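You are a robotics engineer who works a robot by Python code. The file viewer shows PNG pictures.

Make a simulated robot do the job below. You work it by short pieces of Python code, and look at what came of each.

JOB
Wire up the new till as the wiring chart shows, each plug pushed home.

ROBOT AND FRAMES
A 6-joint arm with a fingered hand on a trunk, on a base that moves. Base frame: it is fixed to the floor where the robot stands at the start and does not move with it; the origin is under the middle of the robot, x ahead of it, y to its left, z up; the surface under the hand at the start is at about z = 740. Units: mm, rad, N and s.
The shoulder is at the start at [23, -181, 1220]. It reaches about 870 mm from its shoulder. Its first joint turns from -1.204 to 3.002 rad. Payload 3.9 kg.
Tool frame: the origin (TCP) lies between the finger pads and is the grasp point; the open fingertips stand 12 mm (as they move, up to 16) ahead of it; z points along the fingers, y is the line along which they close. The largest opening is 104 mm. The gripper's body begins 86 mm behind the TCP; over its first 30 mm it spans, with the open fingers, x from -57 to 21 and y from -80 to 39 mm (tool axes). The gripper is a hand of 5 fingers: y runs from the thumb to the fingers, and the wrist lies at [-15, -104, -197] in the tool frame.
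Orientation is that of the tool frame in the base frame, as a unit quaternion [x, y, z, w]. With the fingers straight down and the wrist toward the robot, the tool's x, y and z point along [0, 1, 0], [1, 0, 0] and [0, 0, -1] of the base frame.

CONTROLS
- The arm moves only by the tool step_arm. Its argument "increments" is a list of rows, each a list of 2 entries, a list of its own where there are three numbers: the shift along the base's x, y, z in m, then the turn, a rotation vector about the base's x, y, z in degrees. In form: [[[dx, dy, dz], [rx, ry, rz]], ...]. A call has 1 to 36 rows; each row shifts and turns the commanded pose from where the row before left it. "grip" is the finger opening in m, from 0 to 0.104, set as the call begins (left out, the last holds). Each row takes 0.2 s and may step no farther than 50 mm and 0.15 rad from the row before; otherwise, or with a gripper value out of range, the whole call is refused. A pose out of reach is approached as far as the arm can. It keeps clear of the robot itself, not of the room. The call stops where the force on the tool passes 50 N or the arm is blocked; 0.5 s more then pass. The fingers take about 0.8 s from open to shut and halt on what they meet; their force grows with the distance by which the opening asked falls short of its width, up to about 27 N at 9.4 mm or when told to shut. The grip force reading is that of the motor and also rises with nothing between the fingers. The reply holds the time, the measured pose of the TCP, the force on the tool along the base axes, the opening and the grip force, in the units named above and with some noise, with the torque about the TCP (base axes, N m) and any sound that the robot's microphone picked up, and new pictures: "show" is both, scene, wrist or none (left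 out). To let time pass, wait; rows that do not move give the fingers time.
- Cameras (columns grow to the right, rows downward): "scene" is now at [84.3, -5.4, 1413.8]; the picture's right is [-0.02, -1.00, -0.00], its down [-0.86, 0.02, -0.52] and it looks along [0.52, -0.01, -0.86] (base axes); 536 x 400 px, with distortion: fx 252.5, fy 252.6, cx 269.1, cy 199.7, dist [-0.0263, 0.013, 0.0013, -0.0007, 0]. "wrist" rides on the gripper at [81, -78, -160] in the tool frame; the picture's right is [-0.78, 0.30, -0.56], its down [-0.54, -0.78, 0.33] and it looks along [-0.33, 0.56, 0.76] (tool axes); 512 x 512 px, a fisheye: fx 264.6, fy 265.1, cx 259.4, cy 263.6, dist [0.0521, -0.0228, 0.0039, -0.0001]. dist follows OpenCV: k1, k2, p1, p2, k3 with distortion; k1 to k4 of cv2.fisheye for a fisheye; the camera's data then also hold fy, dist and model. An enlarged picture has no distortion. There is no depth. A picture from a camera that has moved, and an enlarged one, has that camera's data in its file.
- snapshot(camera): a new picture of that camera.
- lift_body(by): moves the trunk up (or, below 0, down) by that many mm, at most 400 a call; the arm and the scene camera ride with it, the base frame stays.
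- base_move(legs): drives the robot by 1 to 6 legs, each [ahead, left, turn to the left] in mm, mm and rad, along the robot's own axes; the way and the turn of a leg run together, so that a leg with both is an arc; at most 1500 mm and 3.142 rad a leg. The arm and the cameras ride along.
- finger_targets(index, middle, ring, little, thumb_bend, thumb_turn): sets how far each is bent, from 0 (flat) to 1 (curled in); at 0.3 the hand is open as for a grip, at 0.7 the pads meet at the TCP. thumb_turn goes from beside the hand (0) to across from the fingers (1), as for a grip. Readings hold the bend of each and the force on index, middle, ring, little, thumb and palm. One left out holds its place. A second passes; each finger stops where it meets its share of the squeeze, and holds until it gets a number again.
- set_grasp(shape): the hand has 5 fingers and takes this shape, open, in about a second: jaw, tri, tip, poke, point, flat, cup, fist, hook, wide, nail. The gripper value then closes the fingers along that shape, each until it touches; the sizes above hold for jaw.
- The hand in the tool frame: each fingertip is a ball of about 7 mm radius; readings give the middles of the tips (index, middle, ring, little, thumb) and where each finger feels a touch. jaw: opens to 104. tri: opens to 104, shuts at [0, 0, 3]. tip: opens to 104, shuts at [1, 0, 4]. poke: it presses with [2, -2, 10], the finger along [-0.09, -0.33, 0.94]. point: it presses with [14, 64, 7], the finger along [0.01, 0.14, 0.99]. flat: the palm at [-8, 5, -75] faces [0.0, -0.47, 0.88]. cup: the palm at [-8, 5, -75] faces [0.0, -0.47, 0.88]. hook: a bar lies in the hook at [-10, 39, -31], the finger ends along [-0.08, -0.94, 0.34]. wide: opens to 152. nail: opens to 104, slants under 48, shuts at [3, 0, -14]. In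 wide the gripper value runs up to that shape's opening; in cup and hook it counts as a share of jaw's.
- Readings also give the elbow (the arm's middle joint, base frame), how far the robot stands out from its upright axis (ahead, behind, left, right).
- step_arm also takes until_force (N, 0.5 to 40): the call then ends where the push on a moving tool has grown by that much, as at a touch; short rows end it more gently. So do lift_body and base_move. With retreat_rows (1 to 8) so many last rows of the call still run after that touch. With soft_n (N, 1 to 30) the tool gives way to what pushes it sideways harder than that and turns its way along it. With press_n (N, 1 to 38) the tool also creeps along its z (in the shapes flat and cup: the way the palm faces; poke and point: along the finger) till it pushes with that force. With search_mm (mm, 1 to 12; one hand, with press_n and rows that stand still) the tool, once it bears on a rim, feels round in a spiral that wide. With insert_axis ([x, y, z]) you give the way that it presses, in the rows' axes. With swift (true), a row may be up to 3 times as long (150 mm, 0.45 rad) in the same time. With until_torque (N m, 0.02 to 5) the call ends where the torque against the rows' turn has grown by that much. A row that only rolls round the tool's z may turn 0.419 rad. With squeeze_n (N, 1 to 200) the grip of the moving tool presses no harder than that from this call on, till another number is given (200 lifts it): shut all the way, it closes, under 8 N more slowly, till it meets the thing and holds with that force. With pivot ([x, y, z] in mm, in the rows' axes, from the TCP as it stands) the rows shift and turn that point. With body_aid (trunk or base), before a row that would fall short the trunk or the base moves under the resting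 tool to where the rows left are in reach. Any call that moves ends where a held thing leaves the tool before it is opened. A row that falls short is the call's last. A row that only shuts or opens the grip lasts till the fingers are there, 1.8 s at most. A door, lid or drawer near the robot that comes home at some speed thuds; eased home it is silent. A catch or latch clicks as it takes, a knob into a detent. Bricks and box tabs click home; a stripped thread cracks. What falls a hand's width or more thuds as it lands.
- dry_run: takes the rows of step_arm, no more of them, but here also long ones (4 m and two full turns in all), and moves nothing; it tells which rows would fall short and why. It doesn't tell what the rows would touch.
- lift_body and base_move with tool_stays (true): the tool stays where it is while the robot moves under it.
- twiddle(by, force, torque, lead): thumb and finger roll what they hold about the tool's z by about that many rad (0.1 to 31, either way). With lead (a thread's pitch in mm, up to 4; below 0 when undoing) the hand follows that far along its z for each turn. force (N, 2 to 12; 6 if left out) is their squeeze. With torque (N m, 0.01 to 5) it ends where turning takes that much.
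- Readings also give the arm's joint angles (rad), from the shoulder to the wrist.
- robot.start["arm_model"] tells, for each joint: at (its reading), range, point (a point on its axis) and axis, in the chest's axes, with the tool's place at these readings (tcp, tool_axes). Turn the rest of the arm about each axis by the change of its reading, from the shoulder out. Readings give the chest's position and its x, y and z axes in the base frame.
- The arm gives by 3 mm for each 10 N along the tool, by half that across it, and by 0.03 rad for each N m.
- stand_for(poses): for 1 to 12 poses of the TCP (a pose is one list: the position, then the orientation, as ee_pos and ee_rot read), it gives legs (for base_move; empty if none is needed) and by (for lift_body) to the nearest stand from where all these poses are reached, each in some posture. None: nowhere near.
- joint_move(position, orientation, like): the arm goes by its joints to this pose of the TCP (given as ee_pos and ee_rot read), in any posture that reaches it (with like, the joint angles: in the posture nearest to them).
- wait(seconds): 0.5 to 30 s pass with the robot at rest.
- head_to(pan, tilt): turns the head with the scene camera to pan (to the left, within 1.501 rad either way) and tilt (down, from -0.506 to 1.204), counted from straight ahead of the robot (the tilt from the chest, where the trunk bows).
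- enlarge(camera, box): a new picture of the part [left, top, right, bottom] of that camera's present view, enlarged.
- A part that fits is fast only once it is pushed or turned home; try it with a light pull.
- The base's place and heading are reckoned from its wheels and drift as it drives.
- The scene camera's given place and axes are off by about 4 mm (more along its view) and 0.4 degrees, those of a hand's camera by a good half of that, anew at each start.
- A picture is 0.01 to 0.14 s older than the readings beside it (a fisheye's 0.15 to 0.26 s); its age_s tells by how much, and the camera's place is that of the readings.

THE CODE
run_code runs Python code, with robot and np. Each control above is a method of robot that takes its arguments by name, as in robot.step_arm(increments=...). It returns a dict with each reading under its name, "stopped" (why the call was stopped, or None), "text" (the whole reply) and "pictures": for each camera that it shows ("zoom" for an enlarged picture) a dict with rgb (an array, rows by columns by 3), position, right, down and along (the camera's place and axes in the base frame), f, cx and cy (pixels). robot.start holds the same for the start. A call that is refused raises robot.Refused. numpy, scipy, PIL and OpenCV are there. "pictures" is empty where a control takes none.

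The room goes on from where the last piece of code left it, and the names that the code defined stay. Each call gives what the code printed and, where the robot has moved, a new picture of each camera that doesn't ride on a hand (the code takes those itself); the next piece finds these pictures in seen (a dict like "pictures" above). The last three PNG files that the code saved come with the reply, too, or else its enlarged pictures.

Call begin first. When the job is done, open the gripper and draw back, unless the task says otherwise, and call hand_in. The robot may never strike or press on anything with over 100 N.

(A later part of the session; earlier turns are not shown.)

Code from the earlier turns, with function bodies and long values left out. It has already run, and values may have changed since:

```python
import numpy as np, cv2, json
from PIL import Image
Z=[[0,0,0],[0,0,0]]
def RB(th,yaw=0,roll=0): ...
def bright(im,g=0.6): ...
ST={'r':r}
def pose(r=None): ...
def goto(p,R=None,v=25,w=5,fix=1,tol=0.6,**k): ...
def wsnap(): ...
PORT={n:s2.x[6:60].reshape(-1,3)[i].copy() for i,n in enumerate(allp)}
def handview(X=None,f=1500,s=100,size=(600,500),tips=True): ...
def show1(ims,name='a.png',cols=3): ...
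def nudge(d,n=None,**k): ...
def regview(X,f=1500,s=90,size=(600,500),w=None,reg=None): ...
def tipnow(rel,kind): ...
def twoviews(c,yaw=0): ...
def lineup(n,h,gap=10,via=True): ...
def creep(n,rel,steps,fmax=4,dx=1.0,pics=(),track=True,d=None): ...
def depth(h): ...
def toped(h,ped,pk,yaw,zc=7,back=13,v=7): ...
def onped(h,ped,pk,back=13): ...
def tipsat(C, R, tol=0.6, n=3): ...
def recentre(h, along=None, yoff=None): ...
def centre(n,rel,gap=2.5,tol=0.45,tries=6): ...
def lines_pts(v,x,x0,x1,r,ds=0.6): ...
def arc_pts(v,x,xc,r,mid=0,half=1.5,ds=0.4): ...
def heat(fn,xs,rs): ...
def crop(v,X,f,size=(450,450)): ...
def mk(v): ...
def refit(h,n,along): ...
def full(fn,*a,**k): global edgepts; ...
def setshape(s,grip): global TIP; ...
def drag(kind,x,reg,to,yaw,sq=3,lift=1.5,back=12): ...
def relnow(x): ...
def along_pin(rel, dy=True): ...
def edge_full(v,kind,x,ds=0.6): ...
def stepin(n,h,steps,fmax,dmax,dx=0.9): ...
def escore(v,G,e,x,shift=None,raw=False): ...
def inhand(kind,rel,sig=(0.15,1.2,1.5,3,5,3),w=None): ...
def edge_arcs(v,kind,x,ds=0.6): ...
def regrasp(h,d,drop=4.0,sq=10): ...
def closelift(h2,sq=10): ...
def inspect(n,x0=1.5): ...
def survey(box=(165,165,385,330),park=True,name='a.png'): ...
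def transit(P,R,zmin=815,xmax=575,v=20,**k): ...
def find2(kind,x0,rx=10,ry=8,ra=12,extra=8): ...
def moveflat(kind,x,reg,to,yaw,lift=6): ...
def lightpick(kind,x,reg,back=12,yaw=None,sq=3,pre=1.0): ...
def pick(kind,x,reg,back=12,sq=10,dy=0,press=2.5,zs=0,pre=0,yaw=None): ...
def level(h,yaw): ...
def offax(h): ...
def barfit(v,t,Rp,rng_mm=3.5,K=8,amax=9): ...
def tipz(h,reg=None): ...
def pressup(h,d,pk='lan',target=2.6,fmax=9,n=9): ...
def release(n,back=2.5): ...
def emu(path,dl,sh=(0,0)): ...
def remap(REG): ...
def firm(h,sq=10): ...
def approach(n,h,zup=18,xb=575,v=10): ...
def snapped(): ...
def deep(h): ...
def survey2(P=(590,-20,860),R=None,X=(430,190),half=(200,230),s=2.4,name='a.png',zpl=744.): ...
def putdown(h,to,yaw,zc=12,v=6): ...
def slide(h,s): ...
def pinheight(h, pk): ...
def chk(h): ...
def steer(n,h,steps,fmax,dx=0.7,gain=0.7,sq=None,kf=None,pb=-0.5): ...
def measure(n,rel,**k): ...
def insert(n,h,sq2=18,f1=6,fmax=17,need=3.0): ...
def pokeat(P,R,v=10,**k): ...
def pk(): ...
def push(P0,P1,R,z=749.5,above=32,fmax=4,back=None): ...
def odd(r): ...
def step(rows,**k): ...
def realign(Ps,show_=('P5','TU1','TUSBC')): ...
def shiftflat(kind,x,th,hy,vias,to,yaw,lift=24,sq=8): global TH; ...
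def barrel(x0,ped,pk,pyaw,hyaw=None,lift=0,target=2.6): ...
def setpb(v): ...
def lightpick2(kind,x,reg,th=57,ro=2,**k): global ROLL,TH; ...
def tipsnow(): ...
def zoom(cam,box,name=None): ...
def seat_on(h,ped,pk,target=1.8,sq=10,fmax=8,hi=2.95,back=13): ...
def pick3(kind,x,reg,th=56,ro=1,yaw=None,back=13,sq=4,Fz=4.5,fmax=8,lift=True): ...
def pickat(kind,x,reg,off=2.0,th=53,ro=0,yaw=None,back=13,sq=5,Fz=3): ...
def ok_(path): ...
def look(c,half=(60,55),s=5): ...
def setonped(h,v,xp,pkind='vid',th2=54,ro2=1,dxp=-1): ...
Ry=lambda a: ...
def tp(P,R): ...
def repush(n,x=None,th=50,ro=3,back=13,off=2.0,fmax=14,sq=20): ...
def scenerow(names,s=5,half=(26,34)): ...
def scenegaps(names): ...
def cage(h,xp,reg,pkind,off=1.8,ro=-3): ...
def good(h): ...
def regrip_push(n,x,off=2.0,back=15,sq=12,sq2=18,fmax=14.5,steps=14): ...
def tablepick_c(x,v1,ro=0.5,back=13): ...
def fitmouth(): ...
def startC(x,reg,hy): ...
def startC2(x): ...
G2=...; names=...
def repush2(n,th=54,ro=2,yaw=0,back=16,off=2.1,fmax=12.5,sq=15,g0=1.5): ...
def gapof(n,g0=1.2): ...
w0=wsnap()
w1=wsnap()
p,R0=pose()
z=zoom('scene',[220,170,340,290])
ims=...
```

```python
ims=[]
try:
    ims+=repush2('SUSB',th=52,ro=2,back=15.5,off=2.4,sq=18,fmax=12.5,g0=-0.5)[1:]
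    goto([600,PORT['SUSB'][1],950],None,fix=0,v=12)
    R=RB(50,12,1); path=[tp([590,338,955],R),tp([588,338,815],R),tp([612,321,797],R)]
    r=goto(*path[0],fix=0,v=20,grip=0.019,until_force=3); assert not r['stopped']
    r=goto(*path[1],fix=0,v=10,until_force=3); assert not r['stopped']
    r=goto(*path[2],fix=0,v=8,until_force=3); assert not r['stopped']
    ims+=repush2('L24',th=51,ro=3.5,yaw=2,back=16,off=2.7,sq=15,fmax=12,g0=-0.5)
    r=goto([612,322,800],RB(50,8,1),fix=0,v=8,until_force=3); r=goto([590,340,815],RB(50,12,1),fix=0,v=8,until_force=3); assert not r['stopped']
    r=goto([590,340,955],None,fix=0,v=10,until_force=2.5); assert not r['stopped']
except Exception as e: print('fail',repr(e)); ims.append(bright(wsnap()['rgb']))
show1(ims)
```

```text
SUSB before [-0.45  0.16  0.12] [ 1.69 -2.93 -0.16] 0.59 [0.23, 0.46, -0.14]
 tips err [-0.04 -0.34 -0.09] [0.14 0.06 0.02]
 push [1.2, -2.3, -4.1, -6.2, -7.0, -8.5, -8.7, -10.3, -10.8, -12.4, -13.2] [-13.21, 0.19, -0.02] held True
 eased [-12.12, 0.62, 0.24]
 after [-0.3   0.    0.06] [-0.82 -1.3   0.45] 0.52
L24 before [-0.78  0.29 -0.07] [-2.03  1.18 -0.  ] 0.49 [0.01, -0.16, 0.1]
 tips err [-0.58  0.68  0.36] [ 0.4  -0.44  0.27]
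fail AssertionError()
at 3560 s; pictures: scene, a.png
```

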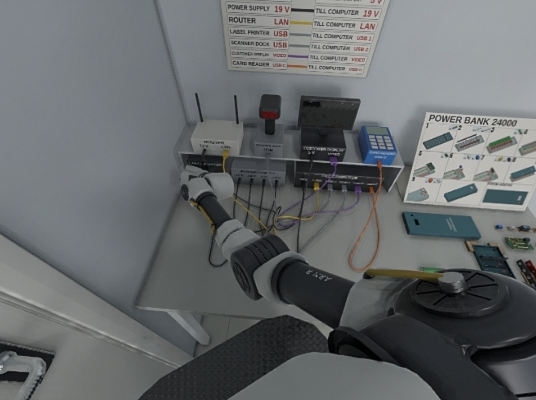

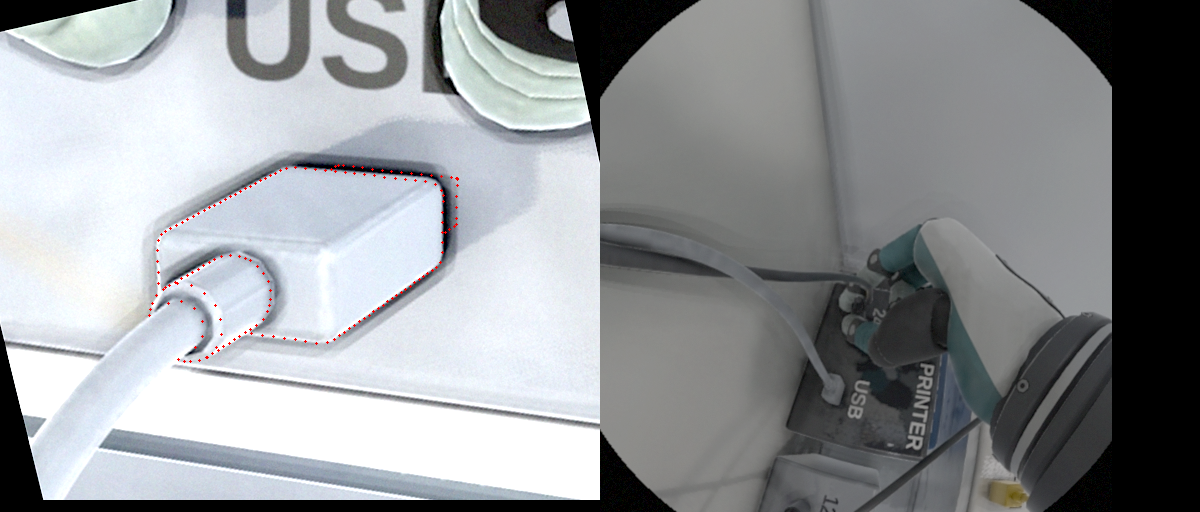

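```python
print(ST['r']['finger forces'],ST['r']['mean force'],ST['r']['fingertips'],ST['r']['finger_gap'],odd(ST['r']))
i0=bright(regview(PORT['L24']-[16,0,0],f=2000,s=80)['rgb']); a,b=tipsnow(); print(a-PORT['L24'],b-PORT['L24'])
r=step([Z]*4,grip=0.019); ST['r']=robot.wait(seconds=0.5); a,b=tipsnow(); print(a-PORT['L24'],b-PORT['L24'],ST['r']['mean force'])
im,g=gapof('L24',0.0); show1([i0,im])
```

```text
[0.1, 0.1, 0.0, 0.0, 0.0, 0.1] [0.31, -0.83, 0.14] [[2.5, 1.5, 0.9], [-8.6, -3.3, -57.7], [-25.1, -5.2, -64.9], [-37.3, -5.9, -70.0], [4.9, -3.2, 1.3]] 8.1 ["joints allow a turn about the tool's z of: [0.175, -0.698]"]
[-15.55   7.63   1.41] [-16.6   -9.66   1.71]
[-14.22  16.38   3.77] [-15.21 -17.86   2.67] [0.29, -0.23, 0.22]
L24 gap [-1.39 -0.31 -0.33] [0.09 3.1  0.  ] 0.49
at 3563 s; pictures: scene, a.png
```

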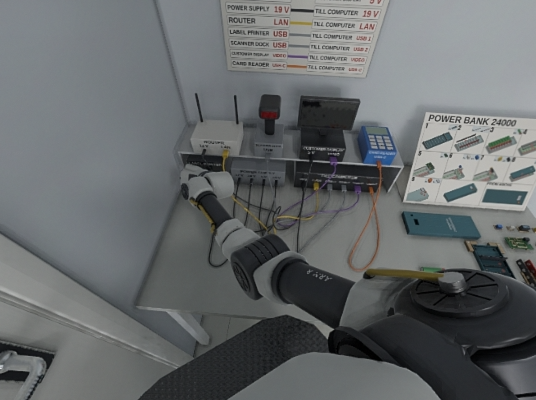

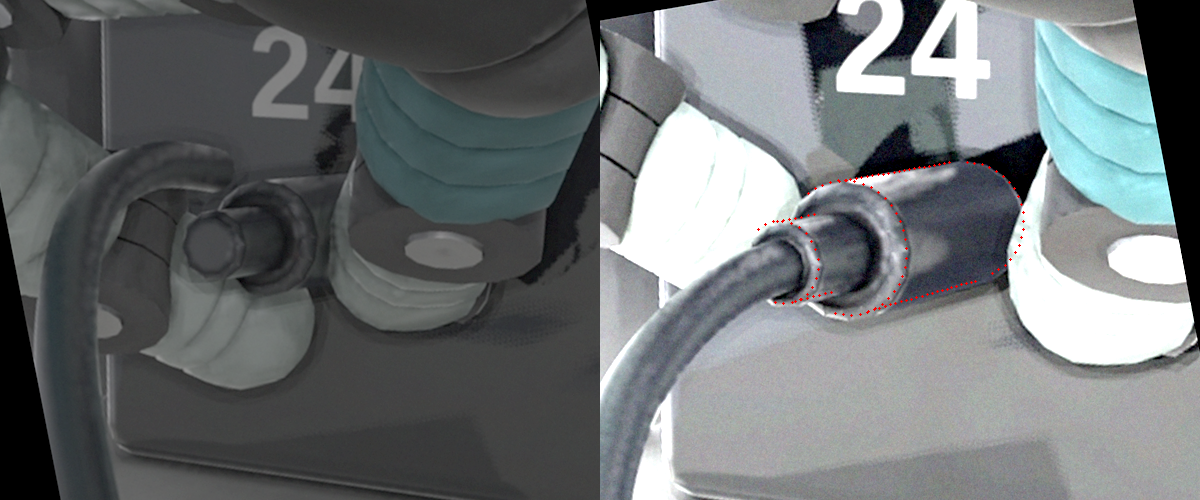

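```python
try:
    r=nudge([-6,0,22],n=5,until_force=3); assert not r['stopped']
    r=goto([612,324,802],RB(50,8,1),fix=0,v=8,until_force=3); r=goto([590,340,815],RB(50,12,1),fix=0,v=8,until_force=3); assert not r['stopped']
    r=goto([590,340,965],None,fix=0,v=10,until_force=2.5); assert not r['stopped']
    r=goto([560,100,985],RB(48,5,1),fix=0,v=20,until_force=3); r=goto([535,-10,985],RB(45,0,2),fix=0,v=20)
    r=robot.base_move(legs=[[0,0,-0.36]]); ST['r']=r; print(r['stopped'],odd(r),r['robot x, y, heading'],r['ee_pos'])
    ST['r']=robot.head_to(pan=-0.21,tilt=0.85)
    R=RB(40,-10,2); print(ok_([([480,-380,960],R)])); goto([480,-380,960],R,fix=0,v=20,grip=0.06); ST['r']=robot.wait(seconds=0.5)
    G3,ims=scenegaps(names); print({k:round(G3[k]-G2[k],1) for k in names})
    show1(scenerow(names),cols=6)
    z=zoom('scene',[150,0,400,310]); Image.fromarray(cv2.resize(bright(z['rgb']),(1000,1000*z['rgb'].shape[0]//z['rgb'].shape[1]))).save('b.png')
except Exception as e: print('fail',repr(e)); show1([bright(wsnap()['rgb'])])
```

```text
None [] [-55.0, 27.6, 0.208] [486.4, -213.1, 985.1]
 row 1 (row 1: the arm can't take that pose from this posture; short by 163.0 mm and 0.192 ra
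L24    gap  -1.0 dy  -3.7 yaw  -1.6 sc 0.35
LUSB   gap  -2.6 dy  -2.4 yaw  -0.2 sc 0.53
P12    gap  -3.1 dy  -2.0 yaw  -0.7 sc 0.52
P24    gap  -3.3 dy  -1.6 yaw  -0.5 sc 0.51
P5     gap  -3.6 dy  -1.0 yaw  -0.6 sc 0.54
P19    gap  -3.0 dy  -0.5 yaw  -1.3 sc 0.56
T19    gap  -1.9 dy  -2.5 yaw  -2.9 sc 0.36
TLAN   gap  -3.9 dy   1.1 yaw   0.1 sc 0.52
TU1    gap  -3.0 dy   1.5 yaw  -4.1 sc 0.59
TU2    gap  -4.0 dy   1.3 yaw  -0.5 sc 0.64
TVID   gap  -4.3 dy   1.8 yaw  -1.6 sc 0.59
TUSBC  gap  -3.3 dy   2.1 yaw   0.1 sc 0.57
R12    gap  -1.3 dy  -3.4 yaw   0.2 sc 0.65
RLAN   gap  -2.1 dy  -2.2 yaw   1.1 sc 0.45
SUSB   gap  -2.1 dy  -0.2 yaw  -0.1 sc 0.34
D5     gap  -2.6 dy   0.8 yaw   2.2 sc 0.35
DVID   gap  -3.1 dy   1.0 yaw   3.8 sc 0.57
CUSBC  gap  -1.1 dy  -0.2 yaw  -0.2 sc 0.00
{'L24': np.float64(-0.2), 'LUSB': np.float64(-1.1), 'P12': np.float64(-1.2), 'P24': np.float64(-3.3), 'P5': np.float64(0.1), 'P19': np.float64(0.0), 'T19': np.float64(0.3), 'TLAN': np.float64(-1.8), 'TU1': np.float64(0.6), 'TU2': np.float64(-0.3), 'TVID': np.float64(0.0), 'TUSBC': np.float64(-1.5), 'R12': np.float64(-0.0), 'RLAN': np.float64(-0.4), 'SUSB': np.float64(-0.7), 'D5': np.float64(0.7), 'DVID': np.float64(0.1), 'CUSBC': np.float64(2.1)}
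at 3591 s; pictures: scene, a.png, b.png
```

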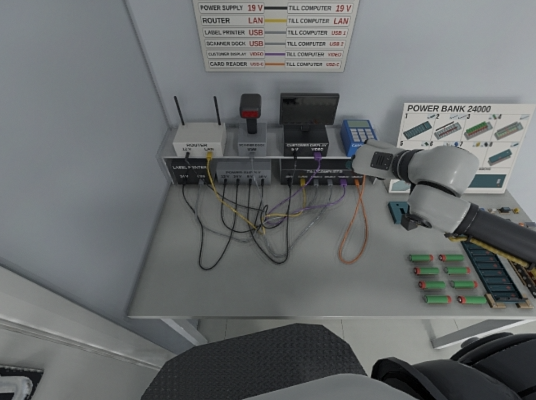

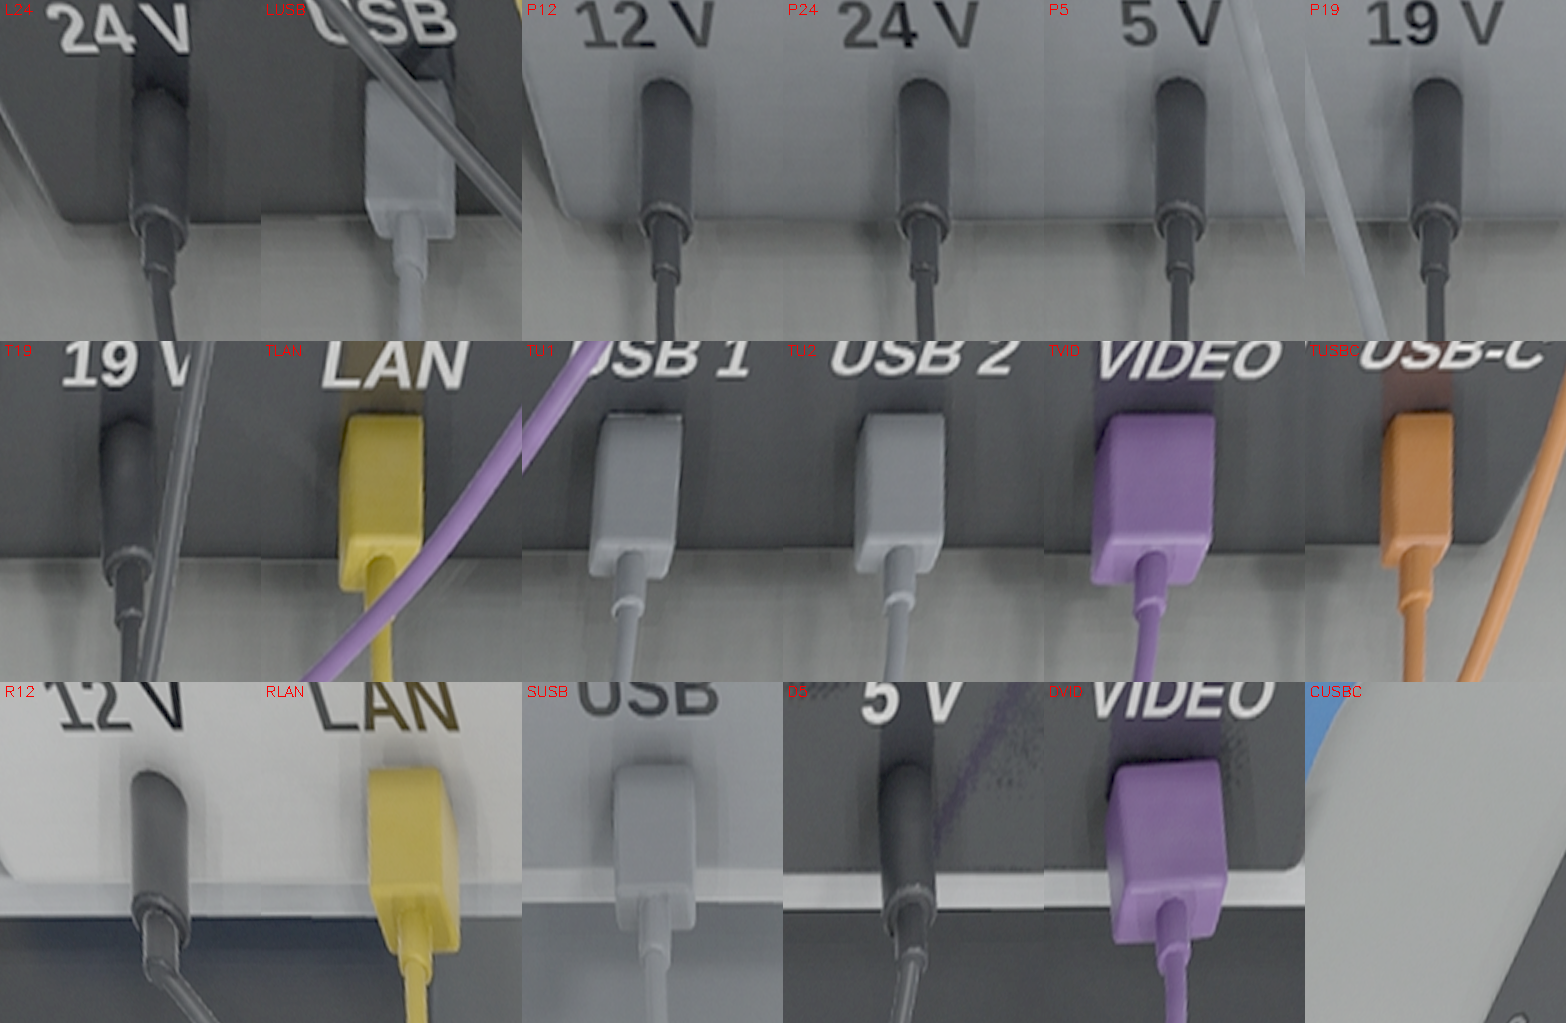

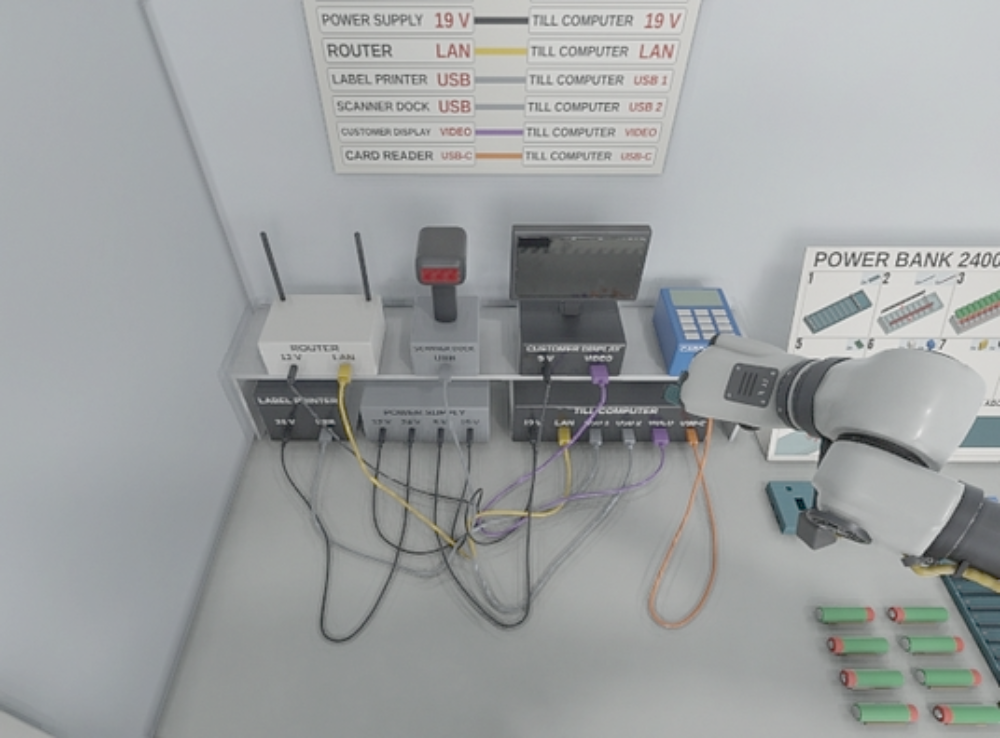

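```python
R=RB(35,0,2); print(pose()[0],ok_([([470,-130,1000],R)])); goto([470,-130,1000],R,fix=0,v=18,until_force=4); ST['r']=robot.wait(seconds=0.5)
g,im=scenegaps(['CUSBC','TUSBC']); ims=scenerow(['CUSBC','TUSBC'])
z=zoom('scene',[340,150,535,330]); ims.append(cv2.resize(bright(z['rgb']),(520,480)))
ST['r']=robot.head_to(pan=-0.21,tilt=0.45); z=zoom('scene',[170,50,390,230]); ims.append(cv2.resize(bright(z['rgb']),(660,540)))
show1(im+ims,cols=3); r=robot.head_to(pan=-0.21,tilt=0.85); ST['r']=robot.wait(seconds=0.5)
print(ST['r']['ee_pos'], ST['r']['finger_gap'], ST['r']['mean force'])
```

```text
[ 486.4 -217.7  983.9] ok
CUSBC  gap  -2.8 dy  -4.1 yaw  -0.6 sc 0.04
TUSBC  gap  -3.2 dy   1.9 yaw  -0.4 sc 0.59
[468.7, -130.9, 1000.2] 60.5 [0.1, 0.15, -0.14]
at 3599 s; pictures: scene, a.png
```

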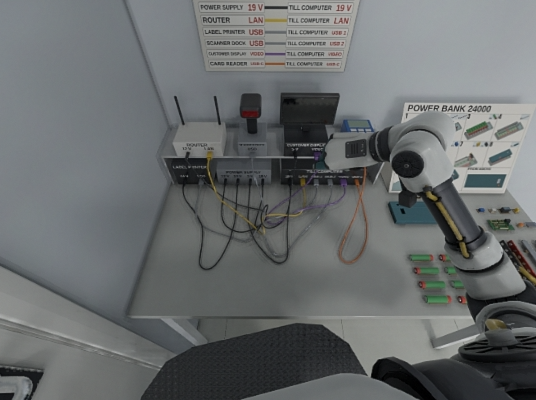

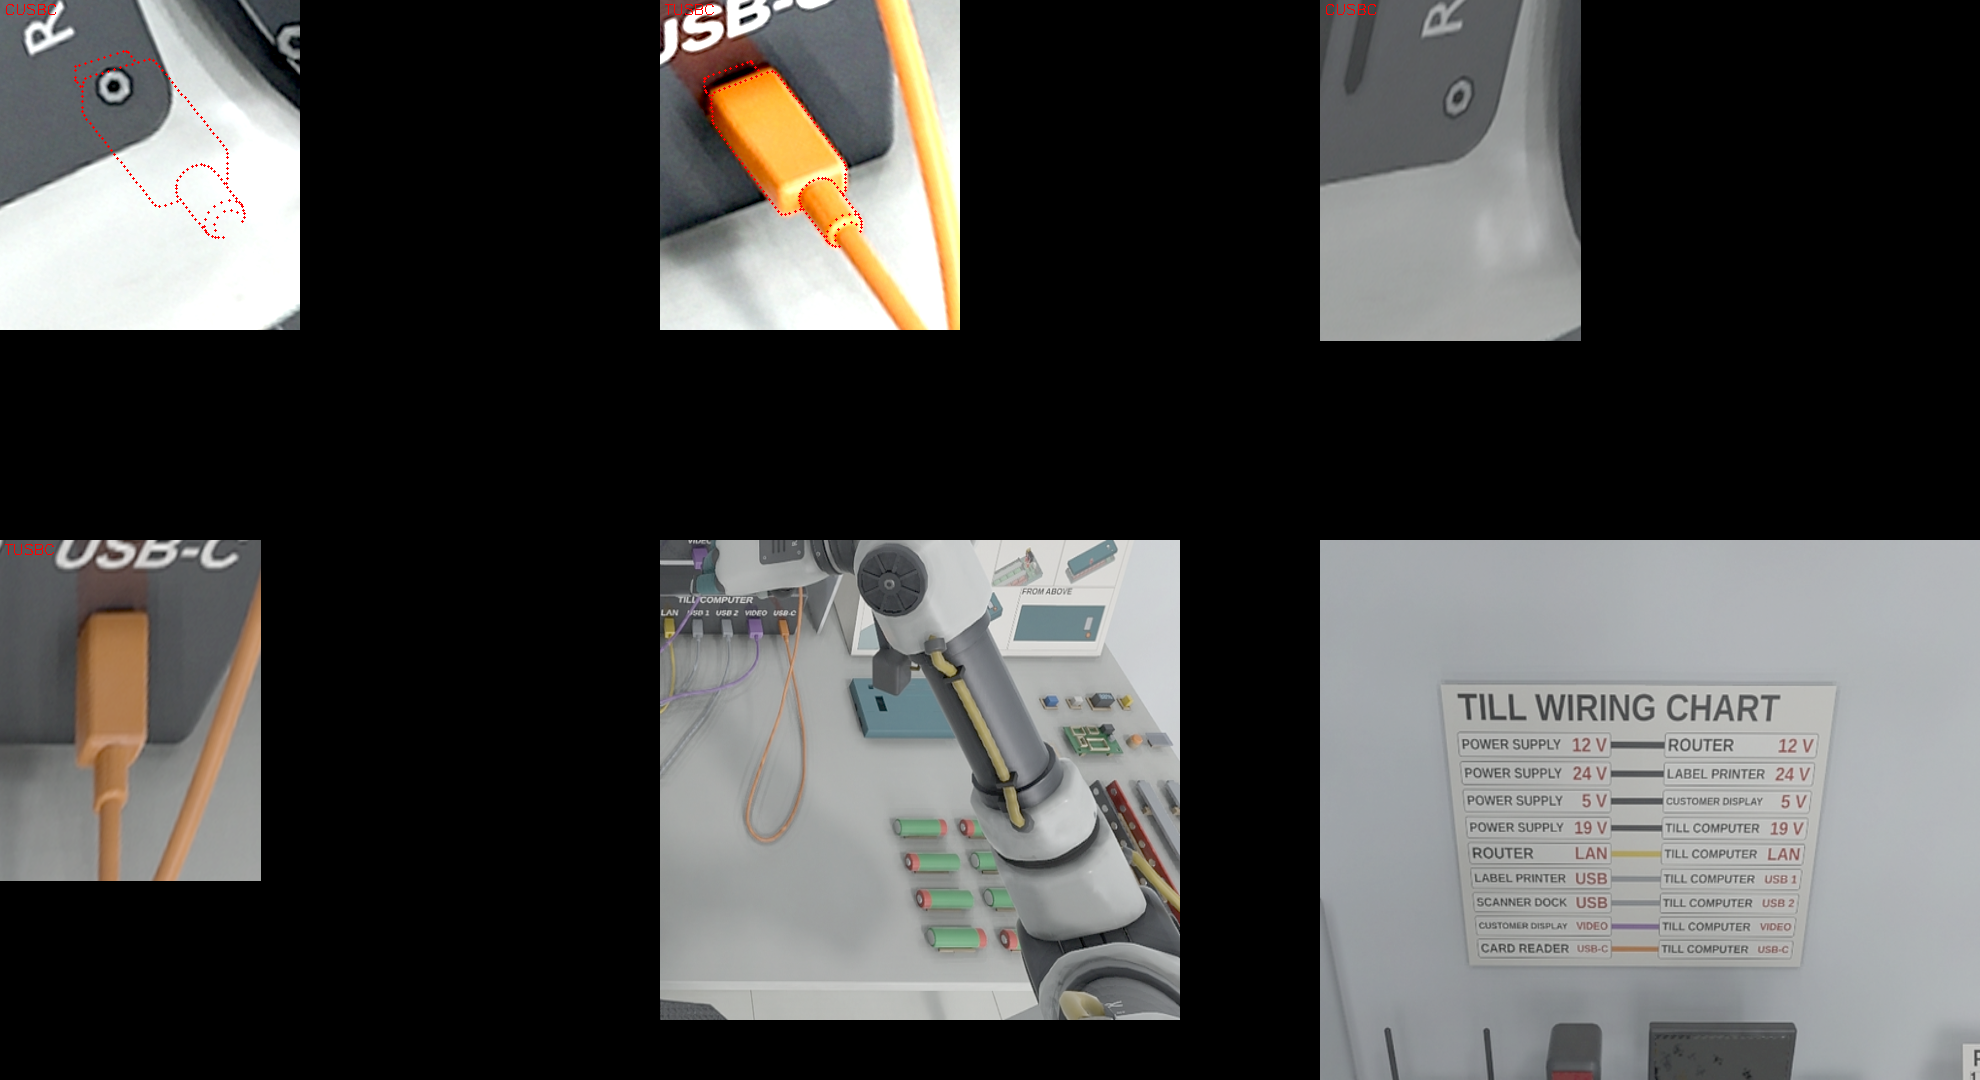

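```python
ims=[]; R=RB(50,0,2)
path=[([560,-130,960],R),([612,PORT['D5'][1],925],R),([612,PORT['DVID'][1],925],R),([612,PORT['CUSBC'][1],925],R)]; t=ok_(path); print(t); assert t=='ok'
goto(*path[0],fix=0,v=18,grip=0.028); GG={}
for nm,(P,R_) in zip(('D5','DVID','CUSBC'),path[1:]):
    r=goto(P,R_,fix=0,v=15,until_force=3); ST['r']=robot.wait(seconds=0.5); im,GG[nm]=gapof(nm,-1.0 if nm=='D5' else 1.0); ims.append(im)
if GG['CUSBC']>1.5: ims+=repush2('CUSBC',th=49,ro=6,yaw=2,back=14.5,off=2.7,sq=13,fmax=10.3,g0=1.5)[1:]
goto([590,-277,950],None,fix=0,v=12); path=[([540,-120,975],RB(45,0,2)),([480,-90,1000],RB(35,0,2))]; print(ok_(path))
for P,R_ in path: goto(P,R_,fix=0,v=18,grip=0.06,until_force=4)
ST['r']=robot.wait(seconds=0.5); show1(ims); print(ST['r']['ee_pos'], ST['r']['finger_gap'], ST['r']['mean force'])
```

```text
ok
D5 gap [-0.51  0.18 -0.03] [ 1.74 -0.6  -0.  ] 0.55
DVID gap [-0.25  0.17 -0.05] [ 2.39  0.01 -0.08] 0.68
CUSBC gap [ 1.22 -0.35 -0.02] [-2.97 -3.34 -0.18] 0.69
ok
[477.8, -89.2, 1000.1] 59.7 [-0.35, -0.05, -0.16]
at 3629 s; pictures: scene, a.png
```

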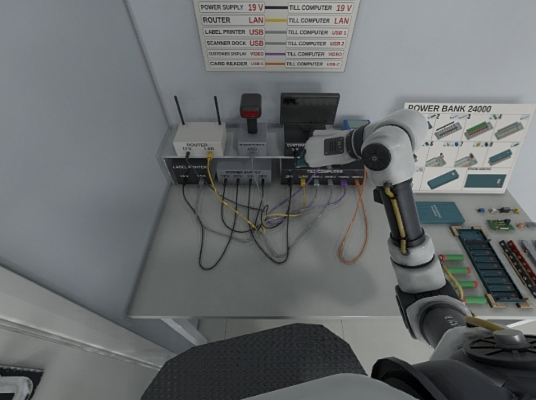

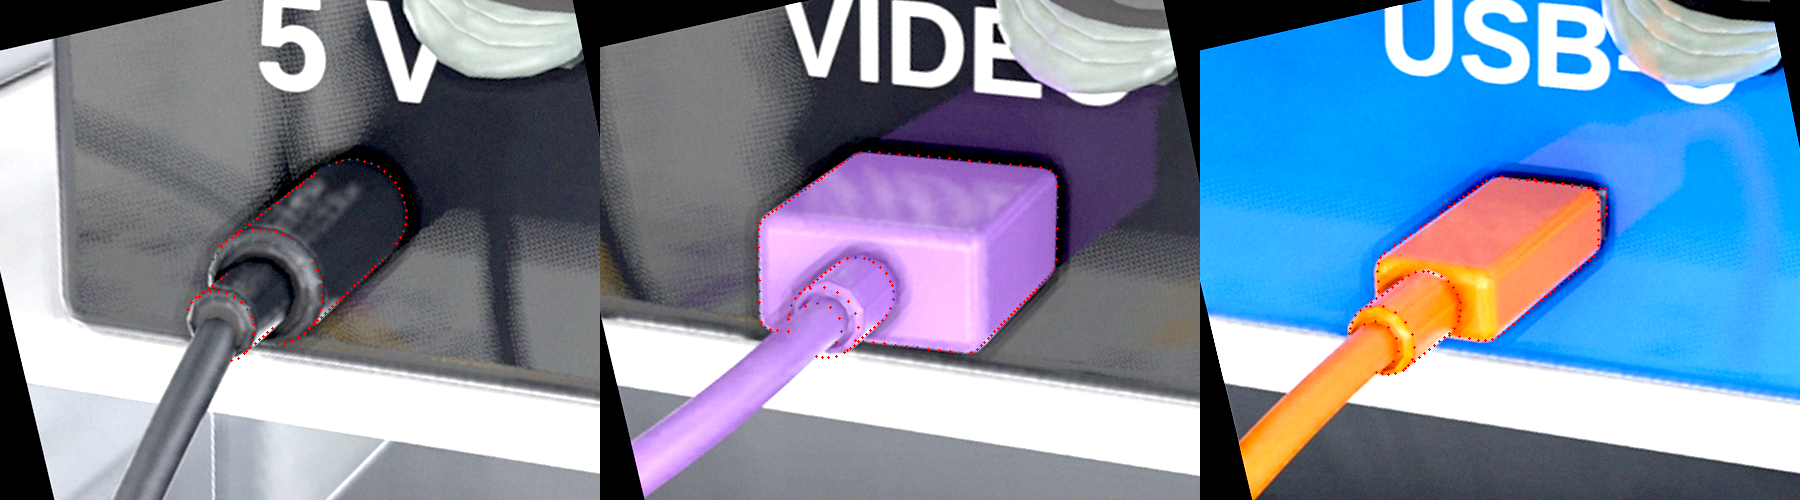

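```python
ims=[]
try:
    goto([560,-130,965],RB(50,0,2),fix=0,v=18,grip=0.02); goto([605,-277,930],RB(49,2,6),fix=0,v=18,until_force=3)
    ims+=repush2('CUSBC',th=49,ro=6,yaw=2,back=14.5,off=2.7,sq=13,fmax=10.0,g0=1.2)
except Exception as e:
    print('fail',repr(e)); step([Z]*4,grip=0.021); nudge([-8,0,20]); ST['r']=robot.wait(seconds=0.5); ims.append(gapof('CUSBC',1.0)[0])
goto([595,-277,950],None,fix=0,v=12)
for P,R_ in [([540,-120,975],RB(45,0,2)),([480,-90,1000],RB(35,0,2))]: goto(P,R_,fix=0,v=18,grip=0.06,until_force=4)
ST['r']=robot.wait(seconds=0.5); show1(ims); print(ST['r']['ee_pos'], ST['r']['finger_gap'], ST['r']['mean force'])
```

```text
CUSBC before [ 1.4  -0.02 -0.1 ] [-3.14 -3.16 -0.7 ] 0.71 [0.04, 0.24, -0.09]
 tips err [-0.14 -0.06  0.47] [0.06 0.07 0.08]
 push [-0.6, -2.6, -4.9, -6.6, -7.5, -9.5, -9.9, -9.7, -9.3, -9.4, -10.8] [-10.82, -0.16, 1.17] held True
 eased [-8.62, 0.22, 0.94]
 after [ 0.33  0.18 -0.05] [-0.7  -1.67 -0.81] 0.73
[480.2, -91.1, 998.3] 63.0 [-0.03, -0.44, -0.13]
at 3675 s; pictures: scene, a.png
```

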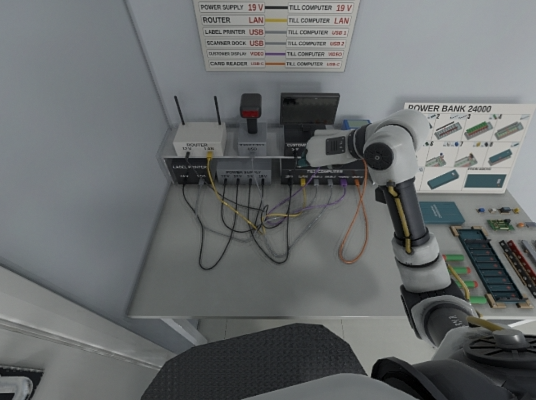

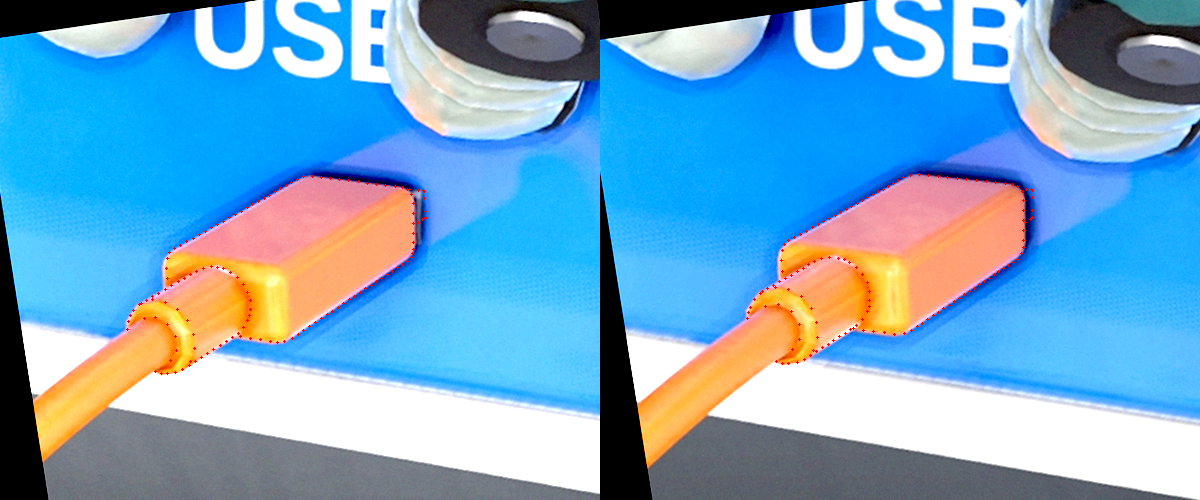

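Request:
hand_in()

```text
Handed in.
```

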